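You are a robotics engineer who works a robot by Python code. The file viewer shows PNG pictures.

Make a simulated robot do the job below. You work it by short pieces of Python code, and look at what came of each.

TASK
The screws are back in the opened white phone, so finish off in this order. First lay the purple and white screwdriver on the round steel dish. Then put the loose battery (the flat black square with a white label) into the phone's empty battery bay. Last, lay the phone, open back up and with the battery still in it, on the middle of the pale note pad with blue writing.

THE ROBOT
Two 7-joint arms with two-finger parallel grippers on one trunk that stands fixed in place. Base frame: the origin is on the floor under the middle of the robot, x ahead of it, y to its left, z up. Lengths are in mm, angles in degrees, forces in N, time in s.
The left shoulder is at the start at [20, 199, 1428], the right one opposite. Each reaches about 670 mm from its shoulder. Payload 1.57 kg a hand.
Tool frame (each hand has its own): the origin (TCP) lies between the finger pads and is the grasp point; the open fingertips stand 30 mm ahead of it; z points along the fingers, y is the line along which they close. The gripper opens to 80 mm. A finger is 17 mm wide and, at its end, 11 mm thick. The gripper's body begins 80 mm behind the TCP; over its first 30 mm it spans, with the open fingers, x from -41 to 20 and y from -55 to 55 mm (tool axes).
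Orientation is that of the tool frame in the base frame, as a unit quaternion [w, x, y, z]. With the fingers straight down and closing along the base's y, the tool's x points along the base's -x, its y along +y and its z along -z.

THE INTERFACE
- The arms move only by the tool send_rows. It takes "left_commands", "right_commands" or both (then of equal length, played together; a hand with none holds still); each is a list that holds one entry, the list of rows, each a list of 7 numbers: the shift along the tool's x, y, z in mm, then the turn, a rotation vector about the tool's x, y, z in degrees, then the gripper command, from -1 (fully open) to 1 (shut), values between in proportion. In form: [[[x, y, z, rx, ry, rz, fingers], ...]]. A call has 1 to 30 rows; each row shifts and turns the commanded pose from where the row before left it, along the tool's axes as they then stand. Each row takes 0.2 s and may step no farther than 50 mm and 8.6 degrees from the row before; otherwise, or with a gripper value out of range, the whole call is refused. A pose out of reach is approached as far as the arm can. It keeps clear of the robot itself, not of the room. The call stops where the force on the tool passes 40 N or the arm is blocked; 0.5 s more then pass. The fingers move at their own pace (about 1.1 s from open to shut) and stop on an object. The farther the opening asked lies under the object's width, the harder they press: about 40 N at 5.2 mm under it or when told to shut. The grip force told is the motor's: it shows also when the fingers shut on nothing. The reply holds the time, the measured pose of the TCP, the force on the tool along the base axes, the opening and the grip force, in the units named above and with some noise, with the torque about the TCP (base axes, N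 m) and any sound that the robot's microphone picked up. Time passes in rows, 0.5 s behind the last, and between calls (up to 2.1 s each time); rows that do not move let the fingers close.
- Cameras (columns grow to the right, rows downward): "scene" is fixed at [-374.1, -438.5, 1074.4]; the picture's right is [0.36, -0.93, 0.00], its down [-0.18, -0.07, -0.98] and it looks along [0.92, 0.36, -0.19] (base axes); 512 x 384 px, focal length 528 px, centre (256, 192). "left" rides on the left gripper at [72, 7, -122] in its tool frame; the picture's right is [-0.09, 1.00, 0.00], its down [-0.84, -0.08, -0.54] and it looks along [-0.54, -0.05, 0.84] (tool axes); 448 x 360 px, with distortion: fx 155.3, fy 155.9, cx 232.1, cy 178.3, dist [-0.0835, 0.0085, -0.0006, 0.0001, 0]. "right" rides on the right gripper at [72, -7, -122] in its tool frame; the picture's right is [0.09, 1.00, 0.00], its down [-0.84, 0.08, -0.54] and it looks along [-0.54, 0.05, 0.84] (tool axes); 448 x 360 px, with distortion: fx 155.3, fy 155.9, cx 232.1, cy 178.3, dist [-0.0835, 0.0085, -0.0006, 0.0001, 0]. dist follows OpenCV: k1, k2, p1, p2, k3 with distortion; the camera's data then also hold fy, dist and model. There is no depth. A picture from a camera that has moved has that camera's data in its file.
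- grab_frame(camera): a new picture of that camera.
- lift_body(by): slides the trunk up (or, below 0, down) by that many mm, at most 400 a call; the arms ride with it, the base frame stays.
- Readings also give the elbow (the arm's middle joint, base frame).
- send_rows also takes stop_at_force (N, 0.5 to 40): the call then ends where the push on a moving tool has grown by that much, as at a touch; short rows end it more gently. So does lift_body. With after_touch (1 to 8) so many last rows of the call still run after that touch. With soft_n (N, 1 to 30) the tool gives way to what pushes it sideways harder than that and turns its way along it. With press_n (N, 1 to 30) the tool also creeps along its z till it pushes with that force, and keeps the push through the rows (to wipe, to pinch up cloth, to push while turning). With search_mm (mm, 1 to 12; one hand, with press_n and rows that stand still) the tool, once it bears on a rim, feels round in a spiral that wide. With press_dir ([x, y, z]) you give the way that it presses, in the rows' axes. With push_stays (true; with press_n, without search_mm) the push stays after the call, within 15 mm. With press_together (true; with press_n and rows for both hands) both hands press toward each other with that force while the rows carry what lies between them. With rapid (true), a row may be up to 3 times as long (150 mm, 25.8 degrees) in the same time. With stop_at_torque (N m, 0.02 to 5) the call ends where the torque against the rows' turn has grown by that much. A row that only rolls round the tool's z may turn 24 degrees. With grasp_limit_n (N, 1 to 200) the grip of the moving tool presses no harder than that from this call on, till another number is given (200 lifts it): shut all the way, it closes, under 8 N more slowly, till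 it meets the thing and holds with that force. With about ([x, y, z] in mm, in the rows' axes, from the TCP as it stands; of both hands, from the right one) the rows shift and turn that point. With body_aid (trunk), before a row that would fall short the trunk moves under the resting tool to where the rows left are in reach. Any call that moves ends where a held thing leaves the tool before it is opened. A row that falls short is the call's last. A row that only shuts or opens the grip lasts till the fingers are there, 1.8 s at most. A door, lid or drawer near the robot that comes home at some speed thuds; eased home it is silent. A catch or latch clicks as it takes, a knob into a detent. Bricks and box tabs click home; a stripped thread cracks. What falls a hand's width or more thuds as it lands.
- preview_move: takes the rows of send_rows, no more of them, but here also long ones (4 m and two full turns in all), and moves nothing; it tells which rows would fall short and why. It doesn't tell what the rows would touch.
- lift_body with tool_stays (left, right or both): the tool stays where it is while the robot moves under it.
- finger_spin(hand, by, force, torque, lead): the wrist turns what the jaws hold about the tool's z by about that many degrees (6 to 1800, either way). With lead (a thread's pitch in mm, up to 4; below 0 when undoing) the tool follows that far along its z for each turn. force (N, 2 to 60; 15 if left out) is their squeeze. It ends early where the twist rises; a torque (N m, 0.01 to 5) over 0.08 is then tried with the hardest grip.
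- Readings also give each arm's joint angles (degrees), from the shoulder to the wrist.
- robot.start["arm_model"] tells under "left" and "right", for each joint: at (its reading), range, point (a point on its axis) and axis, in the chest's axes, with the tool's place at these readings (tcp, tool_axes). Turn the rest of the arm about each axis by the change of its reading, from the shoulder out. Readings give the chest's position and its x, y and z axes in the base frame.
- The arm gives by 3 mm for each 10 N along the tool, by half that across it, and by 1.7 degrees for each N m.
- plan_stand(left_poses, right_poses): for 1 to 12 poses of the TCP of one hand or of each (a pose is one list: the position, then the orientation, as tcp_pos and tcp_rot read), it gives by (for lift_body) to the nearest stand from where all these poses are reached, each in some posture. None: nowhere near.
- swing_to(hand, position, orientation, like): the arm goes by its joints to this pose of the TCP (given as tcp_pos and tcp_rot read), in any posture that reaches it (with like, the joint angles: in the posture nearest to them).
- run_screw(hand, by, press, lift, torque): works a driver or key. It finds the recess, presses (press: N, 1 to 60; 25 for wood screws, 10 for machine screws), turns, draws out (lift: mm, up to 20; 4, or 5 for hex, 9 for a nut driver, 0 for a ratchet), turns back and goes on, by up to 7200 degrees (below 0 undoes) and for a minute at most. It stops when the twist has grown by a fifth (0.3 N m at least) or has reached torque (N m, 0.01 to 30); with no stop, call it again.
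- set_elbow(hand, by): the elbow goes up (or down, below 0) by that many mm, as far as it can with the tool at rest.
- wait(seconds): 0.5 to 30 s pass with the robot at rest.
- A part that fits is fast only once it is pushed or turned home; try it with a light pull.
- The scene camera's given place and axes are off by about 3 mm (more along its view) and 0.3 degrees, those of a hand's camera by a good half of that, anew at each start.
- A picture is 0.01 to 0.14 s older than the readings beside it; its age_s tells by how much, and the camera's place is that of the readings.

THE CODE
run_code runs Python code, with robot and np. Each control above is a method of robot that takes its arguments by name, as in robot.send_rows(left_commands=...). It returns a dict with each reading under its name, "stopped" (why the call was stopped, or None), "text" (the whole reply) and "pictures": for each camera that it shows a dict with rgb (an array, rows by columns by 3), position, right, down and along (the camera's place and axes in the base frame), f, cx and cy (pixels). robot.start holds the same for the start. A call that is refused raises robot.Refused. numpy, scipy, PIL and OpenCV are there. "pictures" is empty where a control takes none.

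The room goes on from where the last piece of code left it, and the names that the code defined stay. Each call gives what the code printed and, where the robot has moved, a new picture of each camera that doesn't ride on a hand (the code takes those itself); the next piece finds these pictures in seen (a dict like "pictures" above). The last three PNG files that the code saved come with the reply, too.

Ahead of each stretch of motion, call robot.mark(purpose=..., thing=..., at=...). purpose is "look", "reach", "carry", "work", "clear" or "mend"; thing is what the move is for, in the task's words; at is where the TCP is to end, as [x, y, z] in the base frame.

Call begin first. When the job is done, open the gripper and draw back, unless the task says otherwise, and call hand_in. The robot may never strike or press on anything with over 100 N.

Request:
begin()

```text
The code runs in /workdir/runs/start0.
t: 0.0
left_tcp_pos: [236.9, -47.9, 1136.0]
left_tcp_rot: [0.0, 0.0, 1.0, 0.0]
left_ft_force: [0.8, 0.2, -0.1]
left_ft_torque: [-0.01, -0.03, 0.0]
left_width: 80.2
left_grip_force: 0.0
left_joint angles: [45.4, -4.3, -67.8, 99.2, 44.9, -115.1, 83.7]
left_elbow: [194.9, 159.3, 1273.1]
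right_tcp_pos: [233.9, -258.2, 1036.6]
right_tcp_rot: [0.0, -0.001, 1.0, 0.0]
right_ft_force: [0.3, 0.4, -0.8]
right_ft_torque: [0.0, -0.01, -0.01]
right_width: 80.0
right_grip_force: 0.0
right_joint angles: [-3.9, 42.4, -16.9, 116.5, 38.8, -95.5, 29.7]
right_elbow: [35.4, -354.9, 1244.2]
trunk travel left (down, up): [-803.0, 437.0]
chest position: [1.6, 0.7, 1427.7]
chest axes: [[1.0, 0.0, 0.0], [0.0, 1.0, 0.0], [0.0, 0.0, 1.0]]
at 0 s; pictures: scene
```

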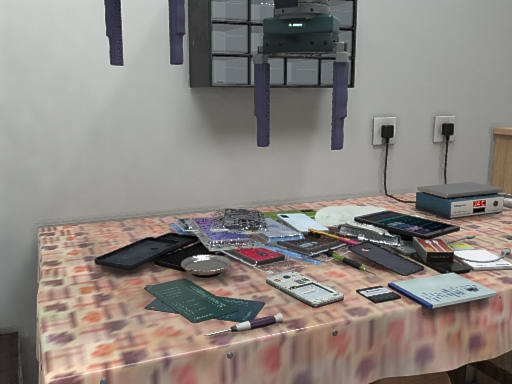

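```python
from PIL import Image
import cv2, json
def save(p,name,s=2,crop=None):
    im=Image.fromarray(p['rgb'])
    if crop: im=im.crop(crop)
    im=im.resize((int(im.width*s),int(im.height*s)),Image.LANCZOS); im.save(name)
print(robot.start.keys())
S0=robot.grab_frame(camera='scene'); print(S0.keys(), S0['text'])
L0=robot.grab_frame(camera='left')['pictures']['left']
R0=robot.grab_frame(camera='right')['pictures']['right']
s0=S0['pictures']['scene']
for p in (s0,L0,R0): print({k:v for k,v in p.items() if k!='rgb'})
save(s0,'s.png',4,(130,190,512,350)); save(L0,'l.png',2.5); save(R0,'r.png',2.5)
print(robot.start['arm_model'])
```

```text
dict_keys(['stopped', 'text', 't', 'left_tcp_pos', 'left_tcp_rot', 'left_ft_force', 'left_ft_torque', 'left_width', 'left_grip_force', 'left_joint angles', 'left_elbow', 'right_tcp_pos', 'right_tcp_rot', 'right_ft_force', 'right_ft_torque', 'right_width', 'right_grip_force', 'right_joint angles', 'right_elbow', 'trunk travel left (down, up)', 'chest position', 'chest axes', 'pictures', 'arm_model'])
dict_keys(['stopped', 'text', 'taken', 'pictures']) taken
{'position': array([-374.1, -438.5, 1074.4]), 'right': array([ 0.3629, -0.9318,  0.    ]), 'down': array([-0.1758, -0.0684, -0.9821]), 'along': array([ 0.9151,  0.3563, -0.1886]), 'f': 527.5, 'cx': 256.0, 'cy': 192.0, 'age_s': 0.086}
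{'position': array([ 165.6,  -41.6, 1258.5]), 'right': array([ 0.0917,  0.9958, -0.    ]), 'down': array([ 0.8373, -0.0771,  0.5413]), 'along': array([ 0.539 , -0.0496, -0.8409]), 'f': 155.3, 'cx': 232.1, 'cy': 178.3, 'fy': 155.9, 'dist': array([-0.0835,  0.0085, -0.0006,  0.0001,  0.    ]), 'model': 'radial', 'age_s': 0.098}
{'position': array([ 161.9, -265.3, 1159. ]), 'right': array([-0.0913,  0.9958, -0.    ]), 'down': array([0.8372, 0.0768, 0.5414]), 'along': array([ 0.5392,  0.0494, -0.8407]), 'f': 155.3, 'cx': 232.1, 'cy': 178.3, 'fy': 155.9, 'dist': array([-0.0835,  0.0085, -0.0006,  0.0001,  0.    ]), 'model': 'radial', 'age_s': 0.078}
{'left': {'at': [45.39, -4.25, -67.83, 99.2, 44.93, -115.15, 83.66], 'range': [[-66.0, 170.0], [-23.0, 147.0], [-147.0, 147.0], [2.0, 144.0], [-164.0, 164.0], [-115.0, 115.0], [-172.0, 172.0]], 'point': [[20.0, 137.8, 0.0], [20.0, 198.9, 0.0], [70.9, 193.6, -50.3], [195.5, 157.0, -159.2], [221.8, 87.6, -146.0], [236.8, -47.5, -82.2], [236.8, -47.4, -137.2]], 'axis': [[0.0, -1.0, 0.0], [0.7023, 0.0, 0.7119], [-0.7099, 0.0742, 0.7004], [-0.6703, -0.3764, -0.6396], [-0.0999, 0.8998, -0.4248], [-0.9939, -0.1105, -0.0002], [-0.0002, -0.0002, 1.0]], 'slides': [False, False, False, False, False, False, False], 'tcp': [236.8, -47.4, -292.2], 'tool_axes': [[-1.0, -0.0001, -0.0002], [-0.0001, 1.0, 0.0002], [0.0002, 0.0002, -1.0]]}, 'right': {'at': [-3.88, 42.38, -16.91, 116.54, 38.77, -95.55, 29.65], 'range': [[-66.0, 170.0], [-23.0, 147.0], [-147.0, 147.0], [2.0, 144.0], [-164.0, 164.0], [-115.0, 115.0], [-172.0, 172.0]], 'point': [[20.0, -137.8, 0.0], [20.0, -198.9, 0.0], [16.4, -247.3, -52.9], [32.7, -354.5, -183.1], [103.6, -333.0, -196.6], [233.4, -258.9, -182.2], [233.4, -258.9, -237.2]], 'axis': [[0.0, -1.0, 0.0], [-0.9977, 0.0, 0.0677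], [-0.05, -0.674, -0.737], [0.3339, -0.7067, 0.6237], [0.8645, 0.4934, 0.0963], [0.4956, -0.8685, 0.0005], [0.0, -0.0006, -1.0]], 'slides': [False, False, False, False, False, False, False], 'tcp': [233.4, -259.0, -392.2], 'tool_axes': [[-1.0, -0.0011, 0.0], [-0.0011, 1.0, -0.0006], [0.0, -0.0006, -1.0]]}}
at 0 s; pictures: s.png, l.png, r.png
```

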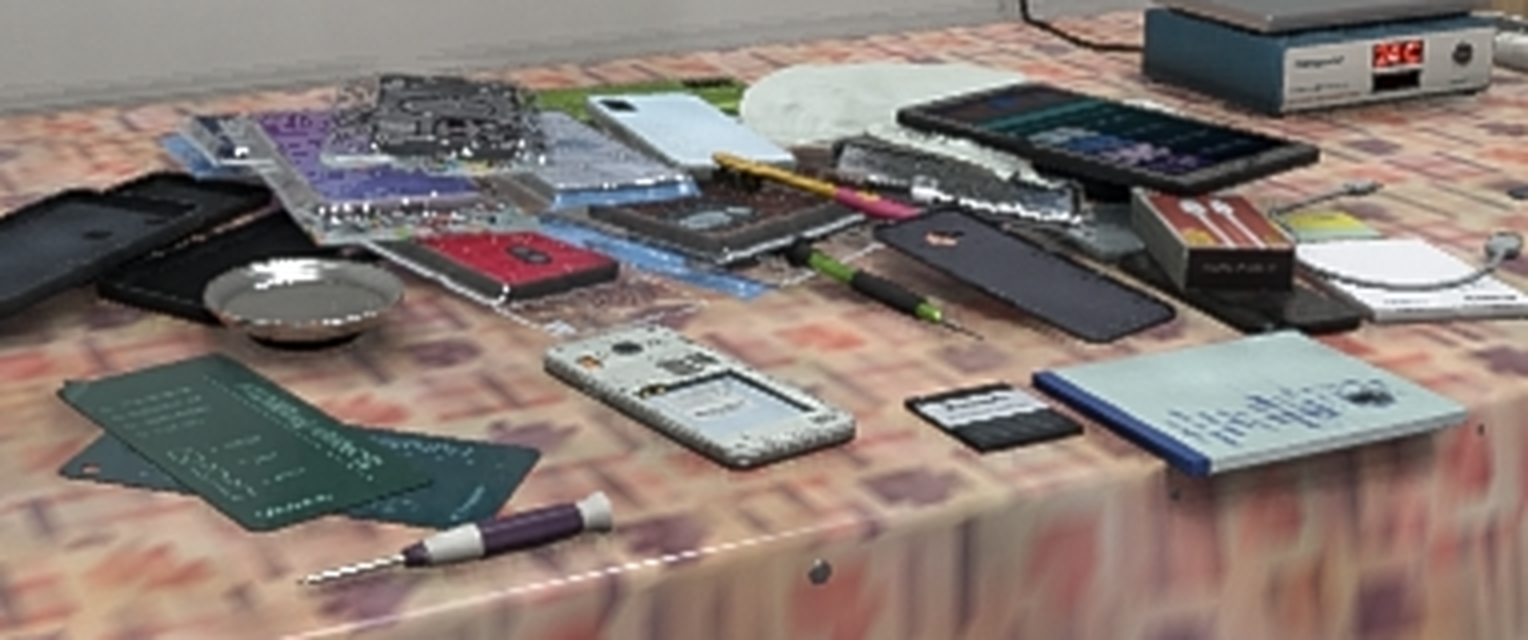

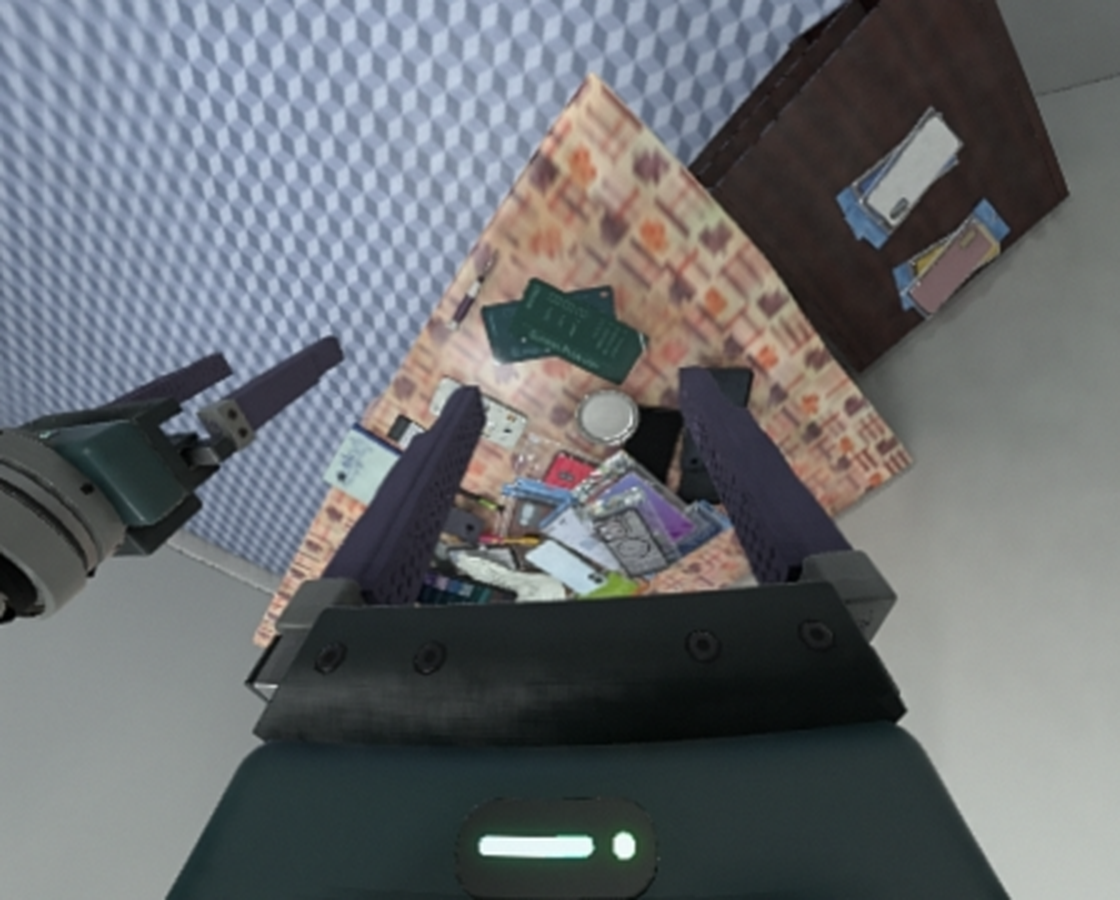

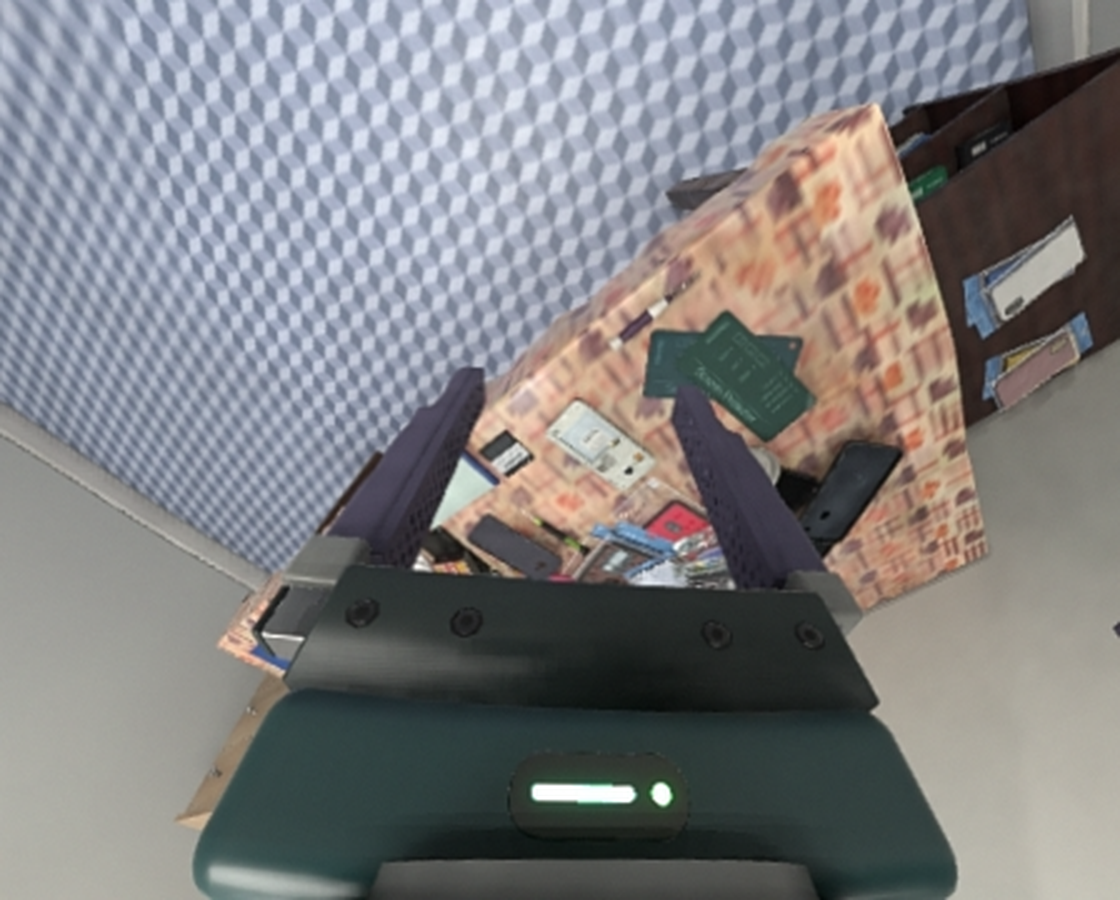

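```python
from scipy.spatial.transform import Rotation as Rot
from scipy.optimize import least_squares
def grab(c,n=8):
    ps=[robot.grab_frame(camera=c)['pictures'][c] for i in range(n)]
    p=dict(ps[-1]); p['rgb']=np.mean([q['rgb'].astype(float) for q in ps],0).round().astype(np.uint8)
    for k in ('position','right','down','along'): p[k]=np.mean([q[k] for q in ps],0)
    return p
def KD(p):
    K=np.array([[p['f'],0,p['cx']],[0,p.get('fy',p['f']),p['cy']],[0,0,1.]]); D=np.array(p.get('dist',np.zeros(5)),float); return K,D
def Rm(p):
    M=np.array([p['right'],p['down'],p['along']],float); U,_,V=np.linalg.svd(M); return U@V
def ray(p,uv):
    K,D=KD(p); x=cv2.undistortPointsIter(np.array([[uv]],float),K,D,None,None,(3,100,1e-9))[0,0]
    d=Rm(p).T@np.array([x[0],x[1],1]); return d/np.linalg.norm(d)
def proj(p,X):
    K,D=KD(p); X=np.atleast_2d(np.array(X,float)); c=(X-p['position'])@Rm(p).T
    return cv2.projectPoints(c,np.zeros(3),np.zeros(3),K,D)[0][:,0]
def onz(p,uv,z):
    d=ray(p,uv); return p['position']+d*(z-p['position'][2])/d[2]
def tri(*obs):
    A=np.zeros((3,3));b=np.zeros(3)
    for p,uv in obs:
        d=ray(p,uv);M=np.eye(3)-np.outer(d,d);A+=M;b+=M@p['position']
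    X=np.linalg.solve(A,b); return X.round(1),[ (proj(p,X)[0]-uv).round(1) for p,uv in obs]
from PIL import ImageDraw
def zoom(p,name,crop,s=8,grid=10,pts=None):
    x0,y0,x1,y1=crop
    im=Image.fromarray(p['rgb']).crop(crop).resize(((x1-x0)*s,(y1-y0)*s),Image.BICUBIC); d=ImageDraw.Draw(im)
    if grid:
        for x in range((x0//grid+1)*grid,x1,grid):
            X=(x-x0+.5)*s; d.line([X,0,X,8],fill='yellow'); d.text((X+2,8),str(x),fill='yellow')
        for y in range((y0//grid+1)*grid,y1,grid):
            Y=(y-y0+.5)*s; d.line([0,Y,8,Y],fill='yellow'); d.text((10,Y-4),str(y),fill='yellow')
    if pts is not None:
        for u,v in pts:
            X=(u-x0+.5)*s;Y=(v-y0+.5)*s; d.line([X-4,Y,X+4,Y],fill='red'); d.line([X,Y-4,X,Y+4],fill='red')
    im.save(name)
s0=grab('scene');L0=grab('left');R0=grab('right')
zoom(s0,'s.png',(250,255,420,320),9); zoom(R0,'r.png',(175,105,295,215),9); zoom(L0,'l.png',(120,95,270,210),8)
```

```text
at 0 s; pictures: s.png, r.png, l.png
```

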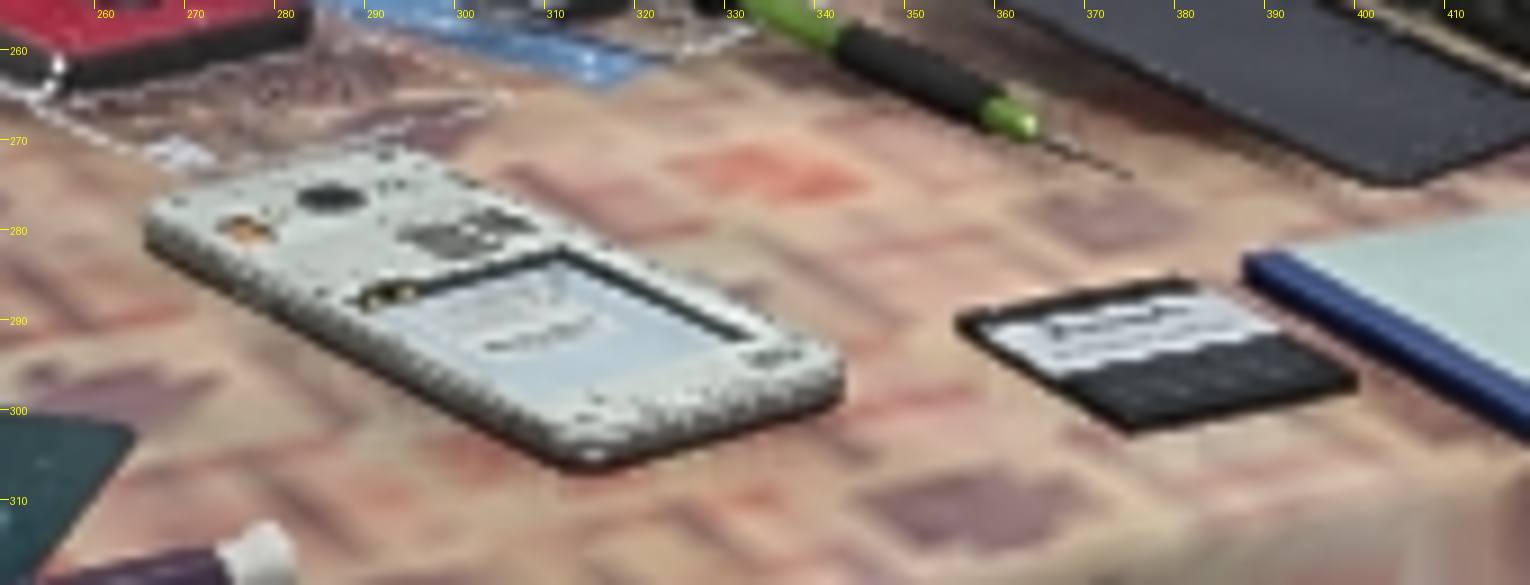

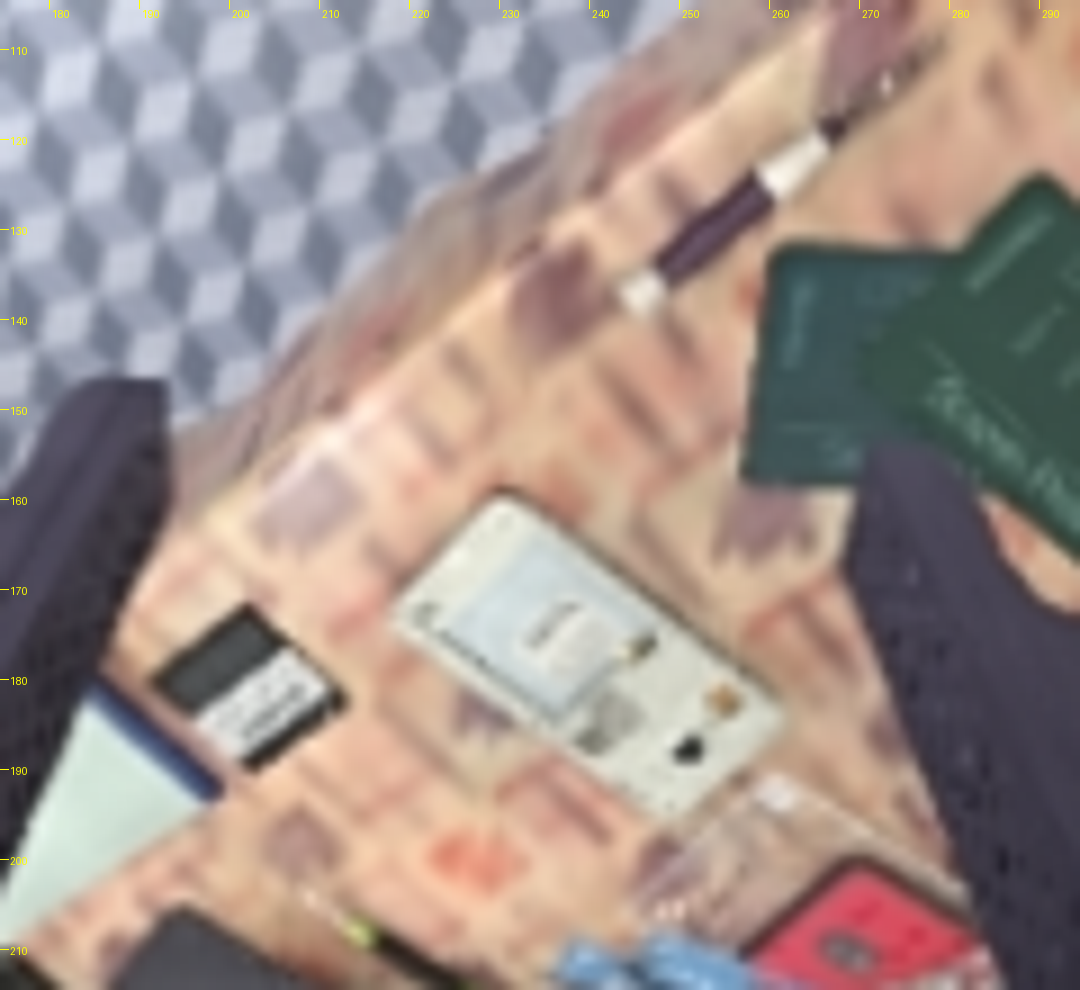

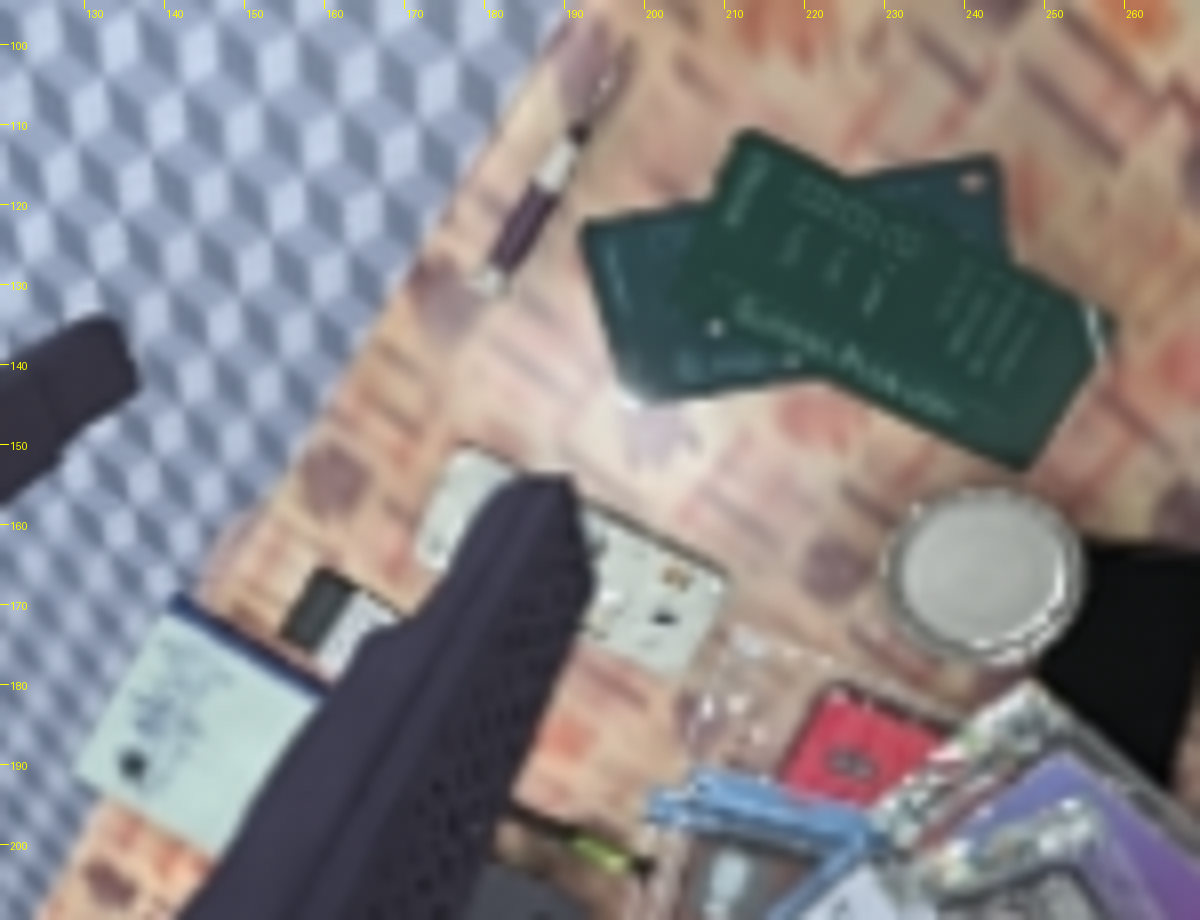

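```python
print('cam lens',tri((s0,(286.2,276.5)),(R0,(251,187.6)),(L0,(202.5,171.5))))
print('gold',tri((s0,(276.8,280)),(R0,(254.8,182.3)),(L0,(204,166.5))))
print('bat near',tri((s0,(375,301)),(R0,(202,171.5)),(L0,(160,165.3))))
print('bat right',tri((s0,(400,296)),(R0,(191,180.3)),(L0,(154.5,173.7))))
print('bat left',tri((s0,(355.8,289.5)),(R0,(213.3,182.3))))
print('bat far',tri((s0,(381,285.5)),(R0,(202,190.5))))
print('cap',tri((s0,(278.5,317.5)),(R0,(245.8,137.3)),(L0,(180.5,129.8))))
zoom(s0,'s.png',(170,245,300,345),10);zoom(s0,'s2.png',(375,255,512,325),10)
```

```text
cam lens (array([ 444. , -177.4,  762.9]), [array([ 1.2, -0. ]), array([ 0.7, -0.3]), array([-0. ,  0.1])])
gold (array([ 423.8, -168.1,  762.2]), [array([1.6, 0.1]), array([ 0.9, -0.1]), array([-0.,  0.])])
bat near (array([ 404.7, -332.6,  757.1]), [array([0.7, 0. ]), array([0.5, 0.3]), array([-0.1, -0.2])])
bat right (array([ 438. , -366.6,  757.9]), [array([ 1. , -0.1]), array([0.6, 0. ]), array([-0.1, -0.1])])
bat left (array([ 437.7, -297.3,  759.1]), [array([ 1. , -0.2]), array([ 0.5, -0.2])])
bat far (array([ 473.3, -332.7,  758.5]), [array([ 1.2, -0.4]), array([ 0.6, -0.2])])
cap (array([ 285.2, -217.6,  762.3]), [array([ 1.3, -0.6]), array([ 0.2, -0.6]), array([0.4, 0.1])])
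at 0 s; pictures: s.png, s2.png
```

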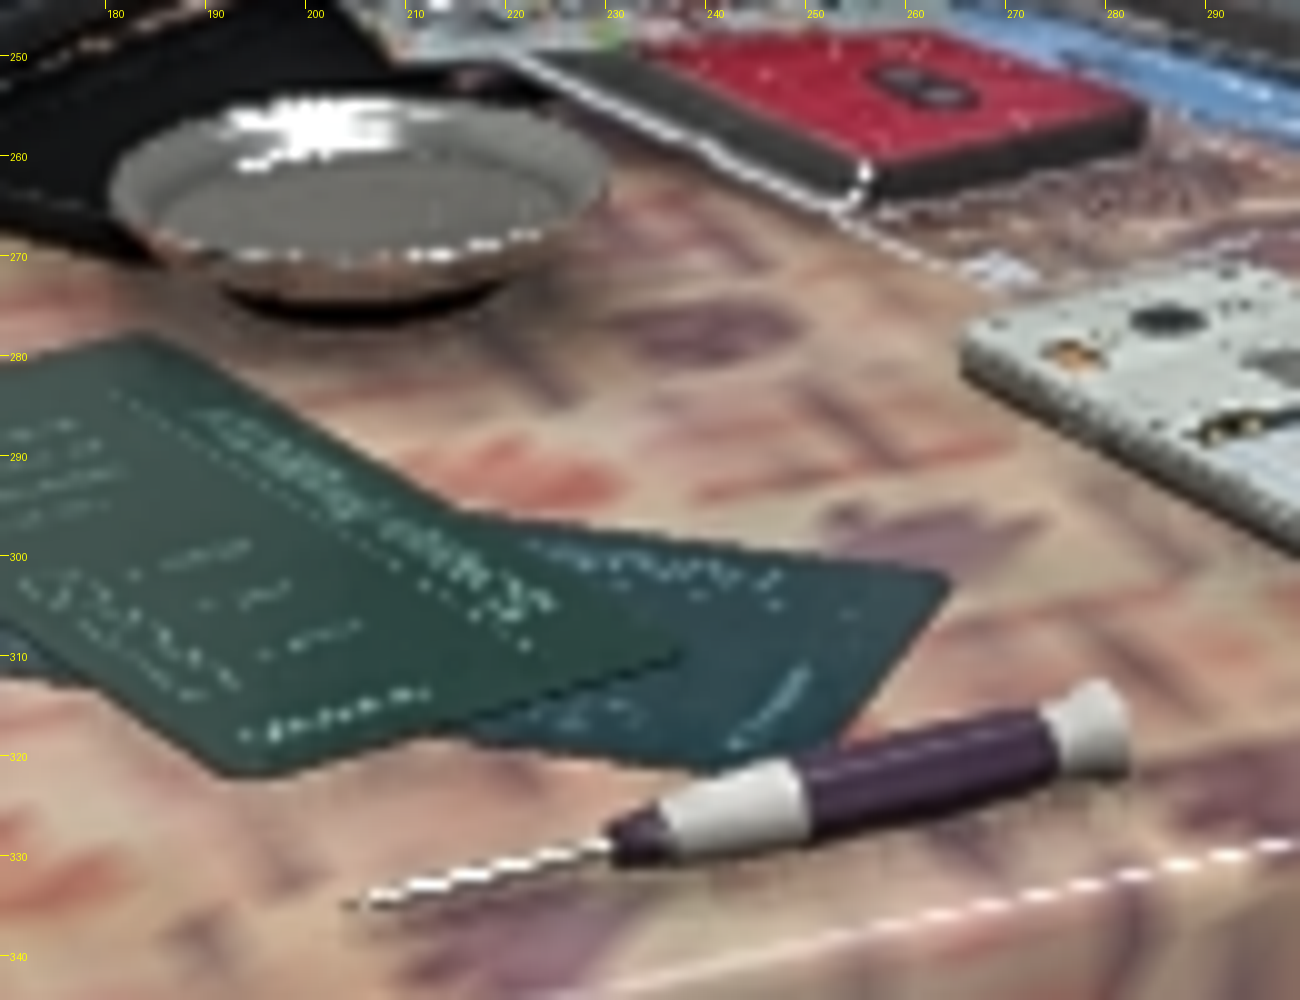

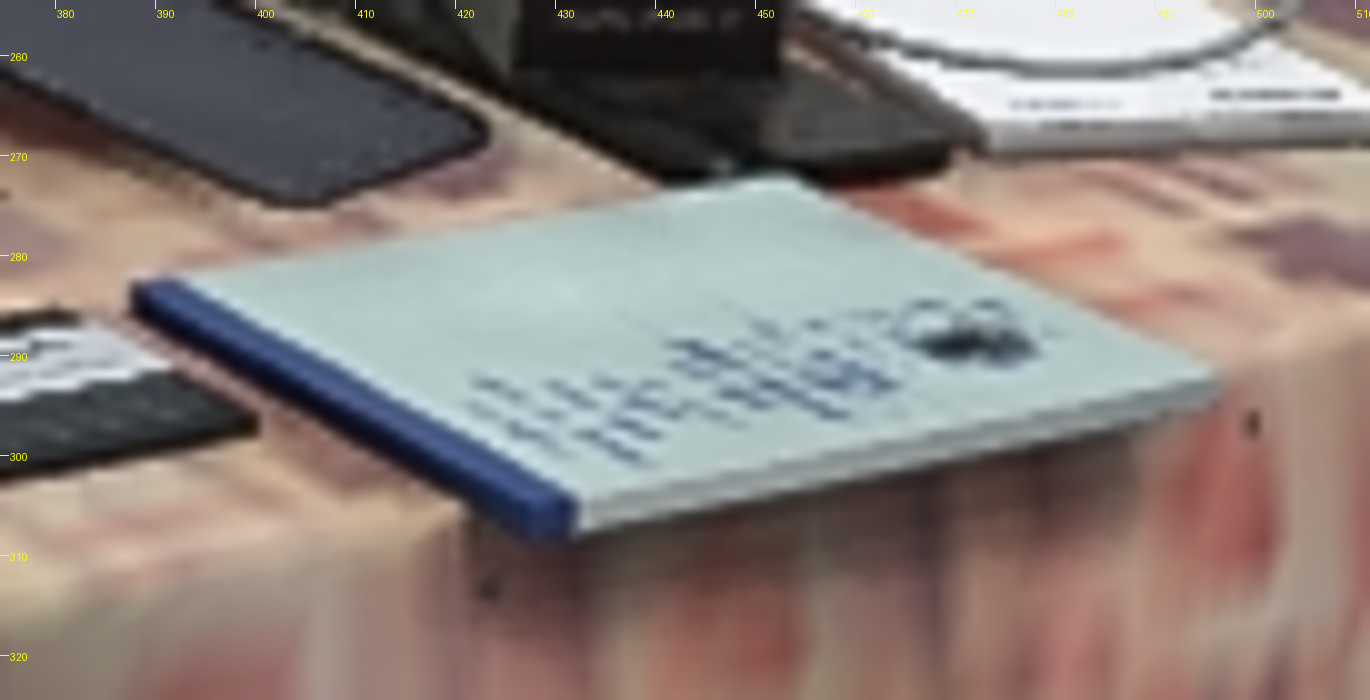

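```python
print('purple/white',tri((s0,(249.5,324)),(R0,(259.3,125)),(L0,(188,118))))
print('purple/cap',tri((s0,(274.5,318.3)),(R0,(248,135.5)),(L0,(181.7,127.8))))
print('white/nose',tri((s0,(236,327.5)),(R0,(265.7,120.2)),(L0,(191,112.5))))
print('tip',tri((s0,(204,335)),(R0,(279.5,108.5)),(L0,(198.5,99.5))))
print('dish',tri((s0,(205.3,262.5)),(L0,(242.5,166.3))))
for uv in [(180.3,263),(230.3,262),(205,254),(205,270.3)]: print(onz(s0,uv,772).round(1))
print('pad',tri((s0,(427.5,304.5)),(L0,(141.5,168.3))),tri((s0,(496.5,292)),(L0,(128.7,190.7))),tri((s0,(387.5,283)),(R0,(199.3,193))))
for uv in [(427.5,304.5),(496.5,292),(453,271.5),(387.5,283)]: print(onz(s0,uv,760).round(1))
# ortho
def ortho(p,c,w,h,z,res=0.25,ang=0):
    a=np.radians(ang); ex=np.array([np.cos(a),np.sin(a)]); ey=np.array([-np.sin(a),np.cos(a)])
    # picture up = ex, picture left = ey
    u,v=np.meshgrid((np.arange(int(w/res))+.5)*res-w/2,(np.arange(int(h/res))+.5)*res-h/2)
    X=np.stack([c[0]-v*ex[0]-u*ey[0],c[1]-v*ex[1]-u*ey[1],np.full(u.shape,float(z))],-1)
    q=proj(p,X.reshape(-1,3)).reshape(u.shape+(2,)).astype(np.float32)
    return cv2.remap(p['rgb'],q[...,0],q[...,1],cv2.INTER_CUBIC)
Image.fromarray(np.hstack([ortho(p,(420,-250),560,500,758,0.8) for p in (s0,R0)])).save('o.png')
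Image.fromarray(ortho(L0,(420,-250),560,500,758,0.6)).save('o2.png')
```

```text
purple/white (array([ 251.8, -186.7,  760.8]), [array([1. , 0.1]), array([ 0.6, -0.1]), array([0., 0.])])
purple/cap (array([ 279.8, -212.8,  762.3]), [array([ 0.8, -0.4]), array([ 0.1, -0.6]), array([0.3, 0.3])])
white/nose (array([ 237.6, -173.3,  760.1]), [array([ 1.4, -0.2]), array([ 0.4, -0.6]), array([0.3, 0.2])])
tip (array([ 205.1, -143.3,  758.4]), [array([ 2.8, -0. ]), array([ 1.2, -1.3]), array([0.5, 0.6])])
dish (array([429.2, -29. , 774.5]), [array([-0.,  0.]), array([-0.,  0.])])
[417.2  14.8 772. ]
[454.7 -66.2 772. ]
[480.6  -2.5 772. ]
[398.2 -43.9 772. ]
pad (array([ 409.5, -407.6,  760.7]), [array([-0.3,  0.2]), array([-0.1,  0.1])]) (array([ 506.3, -507.5,  760.1]), [array([ 0.4, -0.4]), array([ 0.2, -0.1])]) (array([ 482.8, -341.6,  760.6]), [array([ 1.1, -0.3]), array([ 0.5, -0.2])])
[ 412.2 -407.9  760. ]
[ 504.4 -506.8  760. ]
[ 582.4 -440.3  760. ]
[ 482.3 -339.9  760. ]
at 0 s; pictures: o.png, o2.png
```

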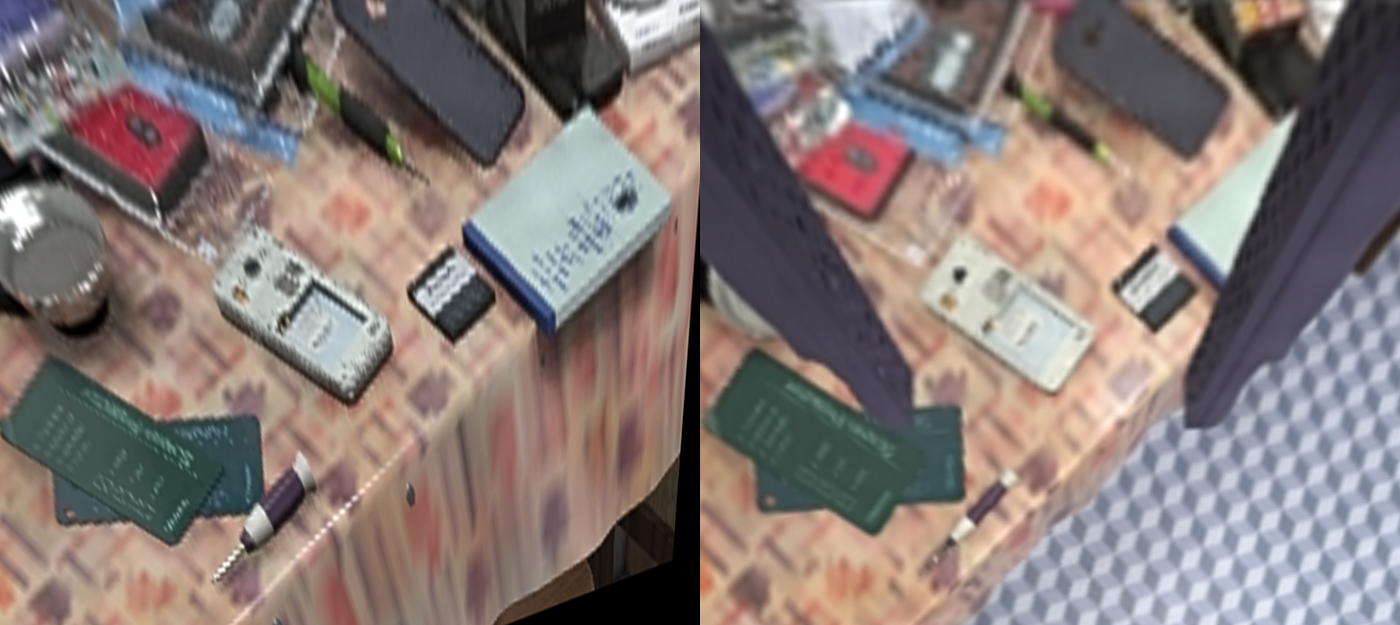

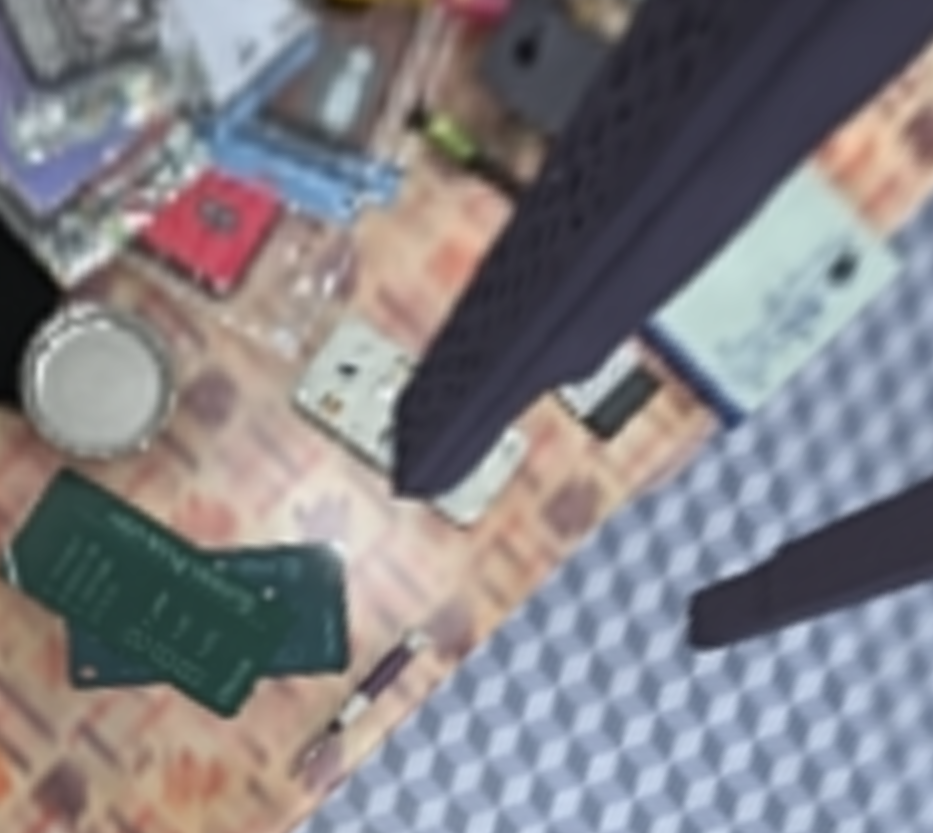

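```python
print('corner',tri((L0,(237,29.5)),(R0,(349,42))), onz(L0,(237,29.5),754))
def Rtool(yaw,tilt=0):
    # yaw: heading of the tool's -x (0: +x); tilt>0: fingers lean toward that heading
    R0_=np.array([[-1,0,0],[0,1,0],[0,0,-1.]])
    return Rot.from_euler('z',yaw,degrees=True)*Rot.from_euler('y',-tilt,degrees=True)*Rot.from_matrix(R0_)
def q(R): x=R.as_quat(); return [float(x[3]),float(x[0]),float(x[1]),float(x[2])]
def fromq(w): return Rot.from_quat([w[1],w[2],w[3],w[0]])
def pose_tip(tip,yaw,tilt):
    R=Rtool(yaw,tilt); return list(map(float,np.array(tip)-R.apply([0,0,30])))+q(R)
print(Rtool(0,20).as_matrix().round(2))
tests={'sd':((262,-196,756),-43,0),'dish':((429,-29,770),-43,0),'dish0':((429,-29,770),0,0),'dish20':((429,-29,770),20,0),'bat':((439,-332,755),-45,0),'batup':((439,-332,800),-45,0),'bay':((395,-235,762),-42,0),'ph':((410,-215,757),48,25),'pad':((495,-424,765),-46,25),'pad20':((495,-424,765),-46,20),'pad30':((495,-424,765),-46,30)}
for k,v in tests.items():
    r=robot.plan_stand(right_poses=[pose_tip(*v)]); print('R',k,r['text'])
for k,v in {'sd':((262,-196,756),-43,20),'sd30':((262,-196,756),-43,30),'dish':((429,-29,770),-43,20),'dish30':((429,-29,770),-43,30)}.items():
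    r=robot.plan_stand(left_poses=[pose_tip(*v)]); print('L',k,r['text'])
```

```text
corner (array([ 49.3, -18. , 745.1]), [array([0.1, 1.2]), array([ 0.5, -1.4])]) [ 48.73031971 -18.4932174  754.        ]
[[-0.94  0.    0.34]
 [ 0.    1.    0.  ]
 [-0.34  0.   -0.94]]
R sd by: -200.0
R dish by: None
R dish0 by: None
R dish20 by: None
R bat by: None
R batup by: -400.0
R bay by: -400.0
R ph by: -300.0
R pad by: -400.0
R pad20 by: None
R pad30 by: -400.0
L sd by: None
L sd30 by: -300.0
L dish by: -400.0
L dish30 by: -400.0
at 0 s; pictures: scene
```

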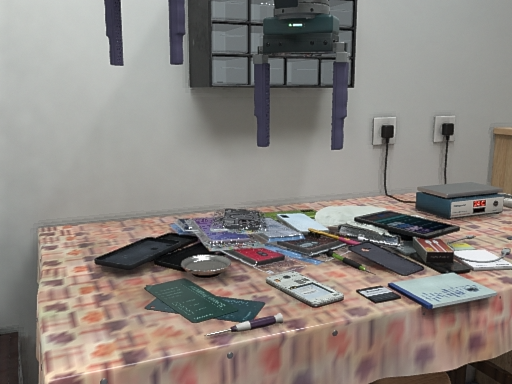

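```python
AM=robot.start['arm_model']
def fk(h,qq,all=False):
    m=AM[h]; Rr=np.eye(3); t=np.zeros(3); pts=[]
    for i in range(7):
        a=np.array(m['axis'][i]);a/=np.linalg.norm(a); p=np.array(m['point'][i])
        pts.append(Rr@p+t)
        Ri=Rot.from_rotvec(a*np.radians(qq[i]-m['at'][i])).as_matrix()
        t=Rr@(p-Ri@p)+t; Rr=Rr@Ri
    P=Rr@np.array(m['tcp'])+t; Rt=Rr@np.array(m['tool_axes']).T
    return (P,Rt,np.array(pts)) if all else (P,Rt)
for e in (2,5,10,13,20,30,40,60):
    qq=list(AM['right']['at']);qq[3]=e
    P,Rt,pts=fk('right',qq,True); print(e,np.linalg.norm(pts[5]-pts[1]).round(1))
def ik(h,pose,cz,q0,w=0.02):
    P=np.array(pose[:3])-np.array([1.6,0.7,cz]);Rg=fromq(pose[3:]); rg=np.array(AM[h]['range'])
    def f(x):
        p,Rt=fk(h,x); return np.r_[p-P,3*np.degrees((Rot.from_matrix(Rt)*Rg.inv()).as_rotvec()),w*(x-q0)]
    r=least_squares(f,np.clip(q0,rg[:,0]+.1,rg[:,1]-.1),bounds=(rg[:,0],rg[:,1])); return r.x,np.linalg.norm(r.fun[:6])
for cz in (1128,1078,1028):
    print(cz)
    for k,v in tests.items():
        x,e=ik('right',pose_tip(*v),cz,np.array(AM['right']['at'])); print(' ',k,x.round(0),round(e,1),(fk('right',x,True)[2][3]+[0,0,cz]).round(0))
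```

```text
2 460.8
5 461.8
10 462.8
13 462.9
20 462.1
30 457.9
40 450.2
60 424.7
1128
  sd [  10.   29.  -22.  120.   34. -115.   79.] 0.0 [  82. -307.  922.]
  dish [ 59. -15. -30.  32.  19. -91.  71.] 0.1 [ 228. -126. 1031.]
  dish0 [ 60. -13. -35.  32.  23. -90.  29.] 0.1 [ 230. -129. 1033.]
  dish20 [ 61. -13. -37.  32.  26. -90.  10.] 0.1 [ 230. -130. 1033.]
  bat [ 58.  23. -21.  30.  30. -87.  35.] 0.1 [ 224. -283. 1031.]
  batup [ 58.  26. -20.  43.  31. -98.  39.] 0.1 [ 218. -295. 1031.]
  bay [  37.   20.  -19.   76.   28. -106.   55.] 0.0 [ 178. -273.  962.]
  ph [ 24.  36. -20.  88.  54. -79. -33.] 0.0 [ 123. -333.  957.]
  pad [ 54.  27. -23.  35.  19. -66.  40.] 0.1 [ 210. -299. 1019.]
  pad20 [ 65.  24. -26.  14.  23. -60.  32.] 4.4 [ 233. -285. 1056.]
  pad30 [ 46.  29. -22.  47.  14. -67.  46.] 0.0 [ 191. -305.  997.]
1078
  sd [  25.   42.  -33.  127.   54. -115.   96.] 0.0 [ 118. -348.  917.]
  dish [  61.  -13.  -29.   44.   19. -103.   73.] 0.1 [ 232. -133.  985.]
  dish0 [  62.  -11.  -34.   44.   26. -102.   32.] 0.1 [ 235. -138.  988.]
  dish20 [  62.  -10.  -37.   44.   28. -101.   13.] 0.1 [ 236. -141.  989.]
  bat [ 58.  26. -20.  44.  31. -99.  39.] 0.1 [ 218. -296.  982.]
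  batup [  61.   27.  -19.   49.   31. -107.   40.] 0.0 [ 222. -301.  996.]
  bay [  42.   23.  -21.   82.   34. -115.   59.] 0.0 [ 189. -283.  928.]
  ph [ 28.  38. -18.  95.  57. -87. -28.] 0.0 [ 131. -341.  919.]
  pad [ 54.  31. -21.  48.  19. -79.  40.] 0.0 [ 204. -313.  973.]
  pad20 [ 63.  28. -23.  32.  22. -76.  34.] 0.1 [ 223. -303. 1002.]
  pad30 [ 47.  32. -20.  58.  16. -79.  45.] 0.0 [ 190. -317.  954.]
1028
  sd [  40.   49.  -40.  130.   70. -115.  106.] 0.0 [ 146. -367.  911.]
  dish [  65.  -13.  -27.   48.   21. -111.   74.] 0.1 [ 239. -133.  953.]
  dish0 [  67.  -11.  -33.   48.   28. -110.   34.] 0.1 [ 242. -140.  956.]
  dish20 [  67.  -10.  -36.   48.   31. -109.   15.] 0.1 [ 243. -143.  958.]
  bat [  62.   27.  -19.   50.   31. -108.   40.] 0.0 [ 222. -302.  948.]
  batup [  68.   28.  -19.   51.   31. -114.   41.] 0.0 [ 229. -303.  969.]
  bay [  54.   33.  -36.   84.   54. -115.   71.] 0.0 [ 202. -316.  923.]
  ph [ 33.  39. -16.  99.  60. -96. -24.] 0.0 [ 145. -345.  884.]
  pad [ 57.  32. -20.  54.  20. -88.  39.] 0.0 [ 208. -320.  938.]
  pad20 [ 66.  31. -22.  40.  22. -86.  35.] 0.1 [ 222. -312.  963.]
  pad30 [ 51.  34. -19.  64.  17. -88.  43.] 0.0 [ 195. -324.  919.]
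at 0 s; pictures: none, as the robot has not moved
```

```python
ST=dict(robot.start)
def cur(h,st=None):
    st=st or ST; return np.array(st[h+'_tcp_pos'],float),fromq(st[h+'_tcp_rot'])
def rows_from(P0,R0_,poses):
    rows=[];P,R=np.array(P0,float),R0_
    for Pn,Rn,g in poses:
        d=R.inv().apply(np.array(Pn)-P); rv=np.degrees((R.inv()*Rn).as_rotvec())
        rows.append([float(x) for x in (*d,*rv,g)]); P,R=np.array(Pn,float),Rn
    return rows
def tp(tip,yaw,tilt=0):
    R=Rtool(yaw,tilt); return np.array(tip,float)-R.apply([0,0,30]),R
def gw(w): return float(np.clip(1-w/40.,-1,1))
for dz in (280,320,360):
    W=[((262,-196,830),-43,0),((262,-196,756),-43,0),((280,-180,820),-43,0),((429,-29,820),-20,-8),((429,-29,768),-20,-8),((429,-29,820),-20,0),((400,-230,830),-42,0),((439,-332,800),-45,0),((439,-332,754),-45,0),((439,-332,785),-45,0),((395,-235,785),-42,0),((395,-235,762),-42,0),((395,-235,810),-42,0),((410,-215,810),48,25),((410,-215,757),48,25),((410,-215,810),48,25),((495,-424,810),-46,25),((495,-424,765),-46,25),((460,-390,850),-46,25)]
    rr=rows_from(*cur('right'),[(*tp(np.array(t)+[0,0,dz],y,ti),0) for t,y,ti in W])
    lr=rows_from(*cur('left'),[(np.array([250,220,1170]),Rtool(0,15),-1)]*len(W))
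    r=robot.preview_move(left_commands=[lr],right_commands=[rr]); print(dz,r['text'])
```

```text
280 left hand would fall short: row 1, 2, 3, 4, 5, 6, 7, 8, 9, 10, 11, 12, 13, 14, 15, 16, 17, 18, 19 (row 1: the arm would meet the robot's body; short by 237.0 mm and 13.0 degrees; the last pose is in reach with the trunk moved by 50.0 mm; with body_aid the robot looks for a place from which the rows are in reach)
right hand would fall short: row 4, 5, 6 (row 4: the arm is stretched; short by 13.0 mm and 1.0 degrees; another posture of the arm reaches the last pose; with body_aid the robot looks for a place from which the rows are in reach)
320 left hand would fall short: row 1, 2, 3, 4, 5, 6, 7, 8, 9, 10, 11, 12, 13, 14, 15, 16, 17, 18, 19 (row 1: the arm would meet the robot's body; short by 237.0 mm and 13.0 degrees; the last pose is in reach with the trunk moved by 50.0 mm; with body_aid the robot looks for a place from which the rows are in reach)
right hand would fall short: row 4, 5 (row 4: the arm is stretched; short by 8.0 mm and 1.0 degrees; another posture of the arm reaches the last pose; with body_aid the robot looks for a place from which the rows are in reach)
360 left hand would fall short: row 1, 2, 3, 4, 5, 6, 7, 8, 9, 10, 11, 12, 13, 14, 15, 16, 17, 18, 19 (row 1: the arm would meet the robot's body; short by 237.0 mm and 13.0 degrees; the last pose is in reach with the trunk moved by 50.0 mm; with body_aid the robot looks for a place from which the rows are in reach)
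right hand would fall short: row 4, 5 (row 4: the arm is stretched; short by 6.0 mm and 1.0 degrees; another posture of the arm reaches the last pose; with body_aid the robot looks for a place from which the rows are in reach)
at 0 s; pictures: scene
```

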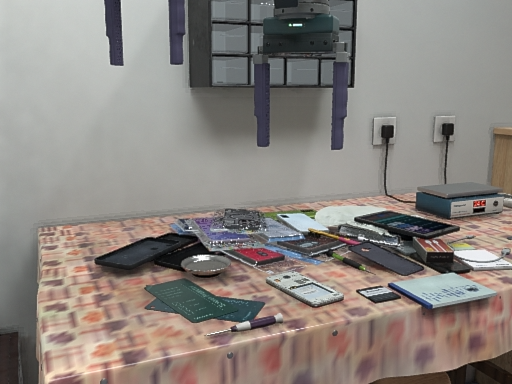

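```python
for P,y,t in [((300,200,1170),0,30),((330,200,1150),0,30),((330,180,1150),-20,30),((300,150,1136),0,0),((300,200,1136),0,10),((350,200,1180),-20,40),((350,150,1180),-30,40),((330,200,1136),0,20)]:
    lr=rows_from(*cur('left'),[(np.array(P),Rtool(y,t),-1)])
    print(P,y,t,robot.preview_move(left_commands=[lr])['text'])
for dz in (280,320):
  for t0,t1,yy in ((10,2,-20),(15,7,-20),(15,7,0),(20,12,0)):
    W=[((262,-196,830),-43,t0),((262,-196,756),-43,t0),((280,-180,820),-43,t0),((429,-29,820),yy,t1),((429,-29,768),yy,t1),((429,-29,820),yy,t1),((400,-230,830),-42,0),((439,-332,800),-45,0),((439,-332,754),-45,0),((439,-332,785),-45,0),((395,-235,785),-42,0),((395,-235,762),-42,0),((395,-235,810),-42,0),((410,-215,810),48,25),((410,-215,757),48,25),((410,-215,810),48,25),((495,-424,810),-46,25),((495,-424,765),-46,25),((460,-390,850),-46,25)]
    rr=rows_from(*cur('right'),[(*tp(np.array(t)+[0,0,dz],y,ti),0) for t,y,ti in W])
    r=robot.preview_move(right_commands=[rr]); print(dz,t0,t1,yy,r['text'])
```

```text
(300, 200, 1170) 0 30 left hand would fall short: row 1 (row 1: the arm would meet the robot's body; short by 226.0 mm and 26.0 degrees; the last pose is in reach with the trunk moved by 50.0 mm; with body_aid the robot looks for a place from which the rows are in reach)
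(330, 200, 1150) 0 30 left hand would fall short: row 1 (row 1: the arm would meet the robot's body; short by 221.0 mm and 25.0 degrees; another posture of the arm reaches the last pose; with body_aid the robot looks for a place from which the rows are in reach)
(330, 180, 1150) -20 30 left hand would fall short: row 1 (row 1: the arm would meet the robot's body; short by 208.0 mm and 31.0 degrees; another posture of the arm reaches the last pose; with body_aid the robot looks for a place from which the rows are in reach)
(300, 150, 1136) 0 0 every row is in reach
(300, 200, 1136) 0 10 every row is in reach
(350, 200, 1180) -20 40 left hand would fall short: row 1 (row 1: the arm would meet the robot's body; short by 242.0 mm and 39.0 degrees; another posture of the arm reaches the last pose; with body_aid the robot looks for a place from which the rows are in reach)
(350, 150, 1180) -30 40 left hand would fall short: row 1 (row 1: the arm would meet the robot's body; short by 202.0 mm and 43.0 degrees; another posture of the arm reaches the last pose; with body_aid the robot looks for a place from which the rows are in reach)
(330, 200, 1136) 0 20 every row is in reach
280 10 2 -20 every row is in reach
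280 15 7 -20 every row is in reach
280 15 7 0 every row is in reach
280 20 12 0 right hand would fall short: row 4, 5, 6, 7 (row 4: the arm would meet the other arm; short by 189.0 mm and 39.0 degrees; another posture of the arm reaches the last pose; with body_aid the robot looks for a place from which the rows are in reach)
320 10 2 -20 right hand would fall short: row 4, 5, 6, 7 (row 4: the arm would meet the other arm; short by 171.0 mm and 20.0 degrees; another posture of the arm reaches the last pose; with body_aid the robot looks for a place from which the rows are in reach)
320 15 7 -20 right hand would fall short: row 4, 5, 6, 7 (row 4: the arm would meet the other arm; short by 171.0 mm and 20.0 degrees; another posture of the arm reaches the last pose; with body_aid the robot looks for a place from which the rows are in reach)
320 15 7 0 right hand would fall short: row 4, 5, 6, 7 (row 4: the arm would meet the other arm; short by 158.0 mm and 33.0 degrees; another posture of the arm reaches the last pose; with body_aid the robot looks for a place from which the rows are in reach)
320 20 12 0 right hand would fall short: row 4, 5, 6, 7 (row 4: the arm would meet the other arm; short by 184.0 mm and 38.0 degrees; another posture of the arm reaches the last pose; with body_aid the robot looks for a place from which the rows are in reach)
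at 0 s; pictures: scene
```

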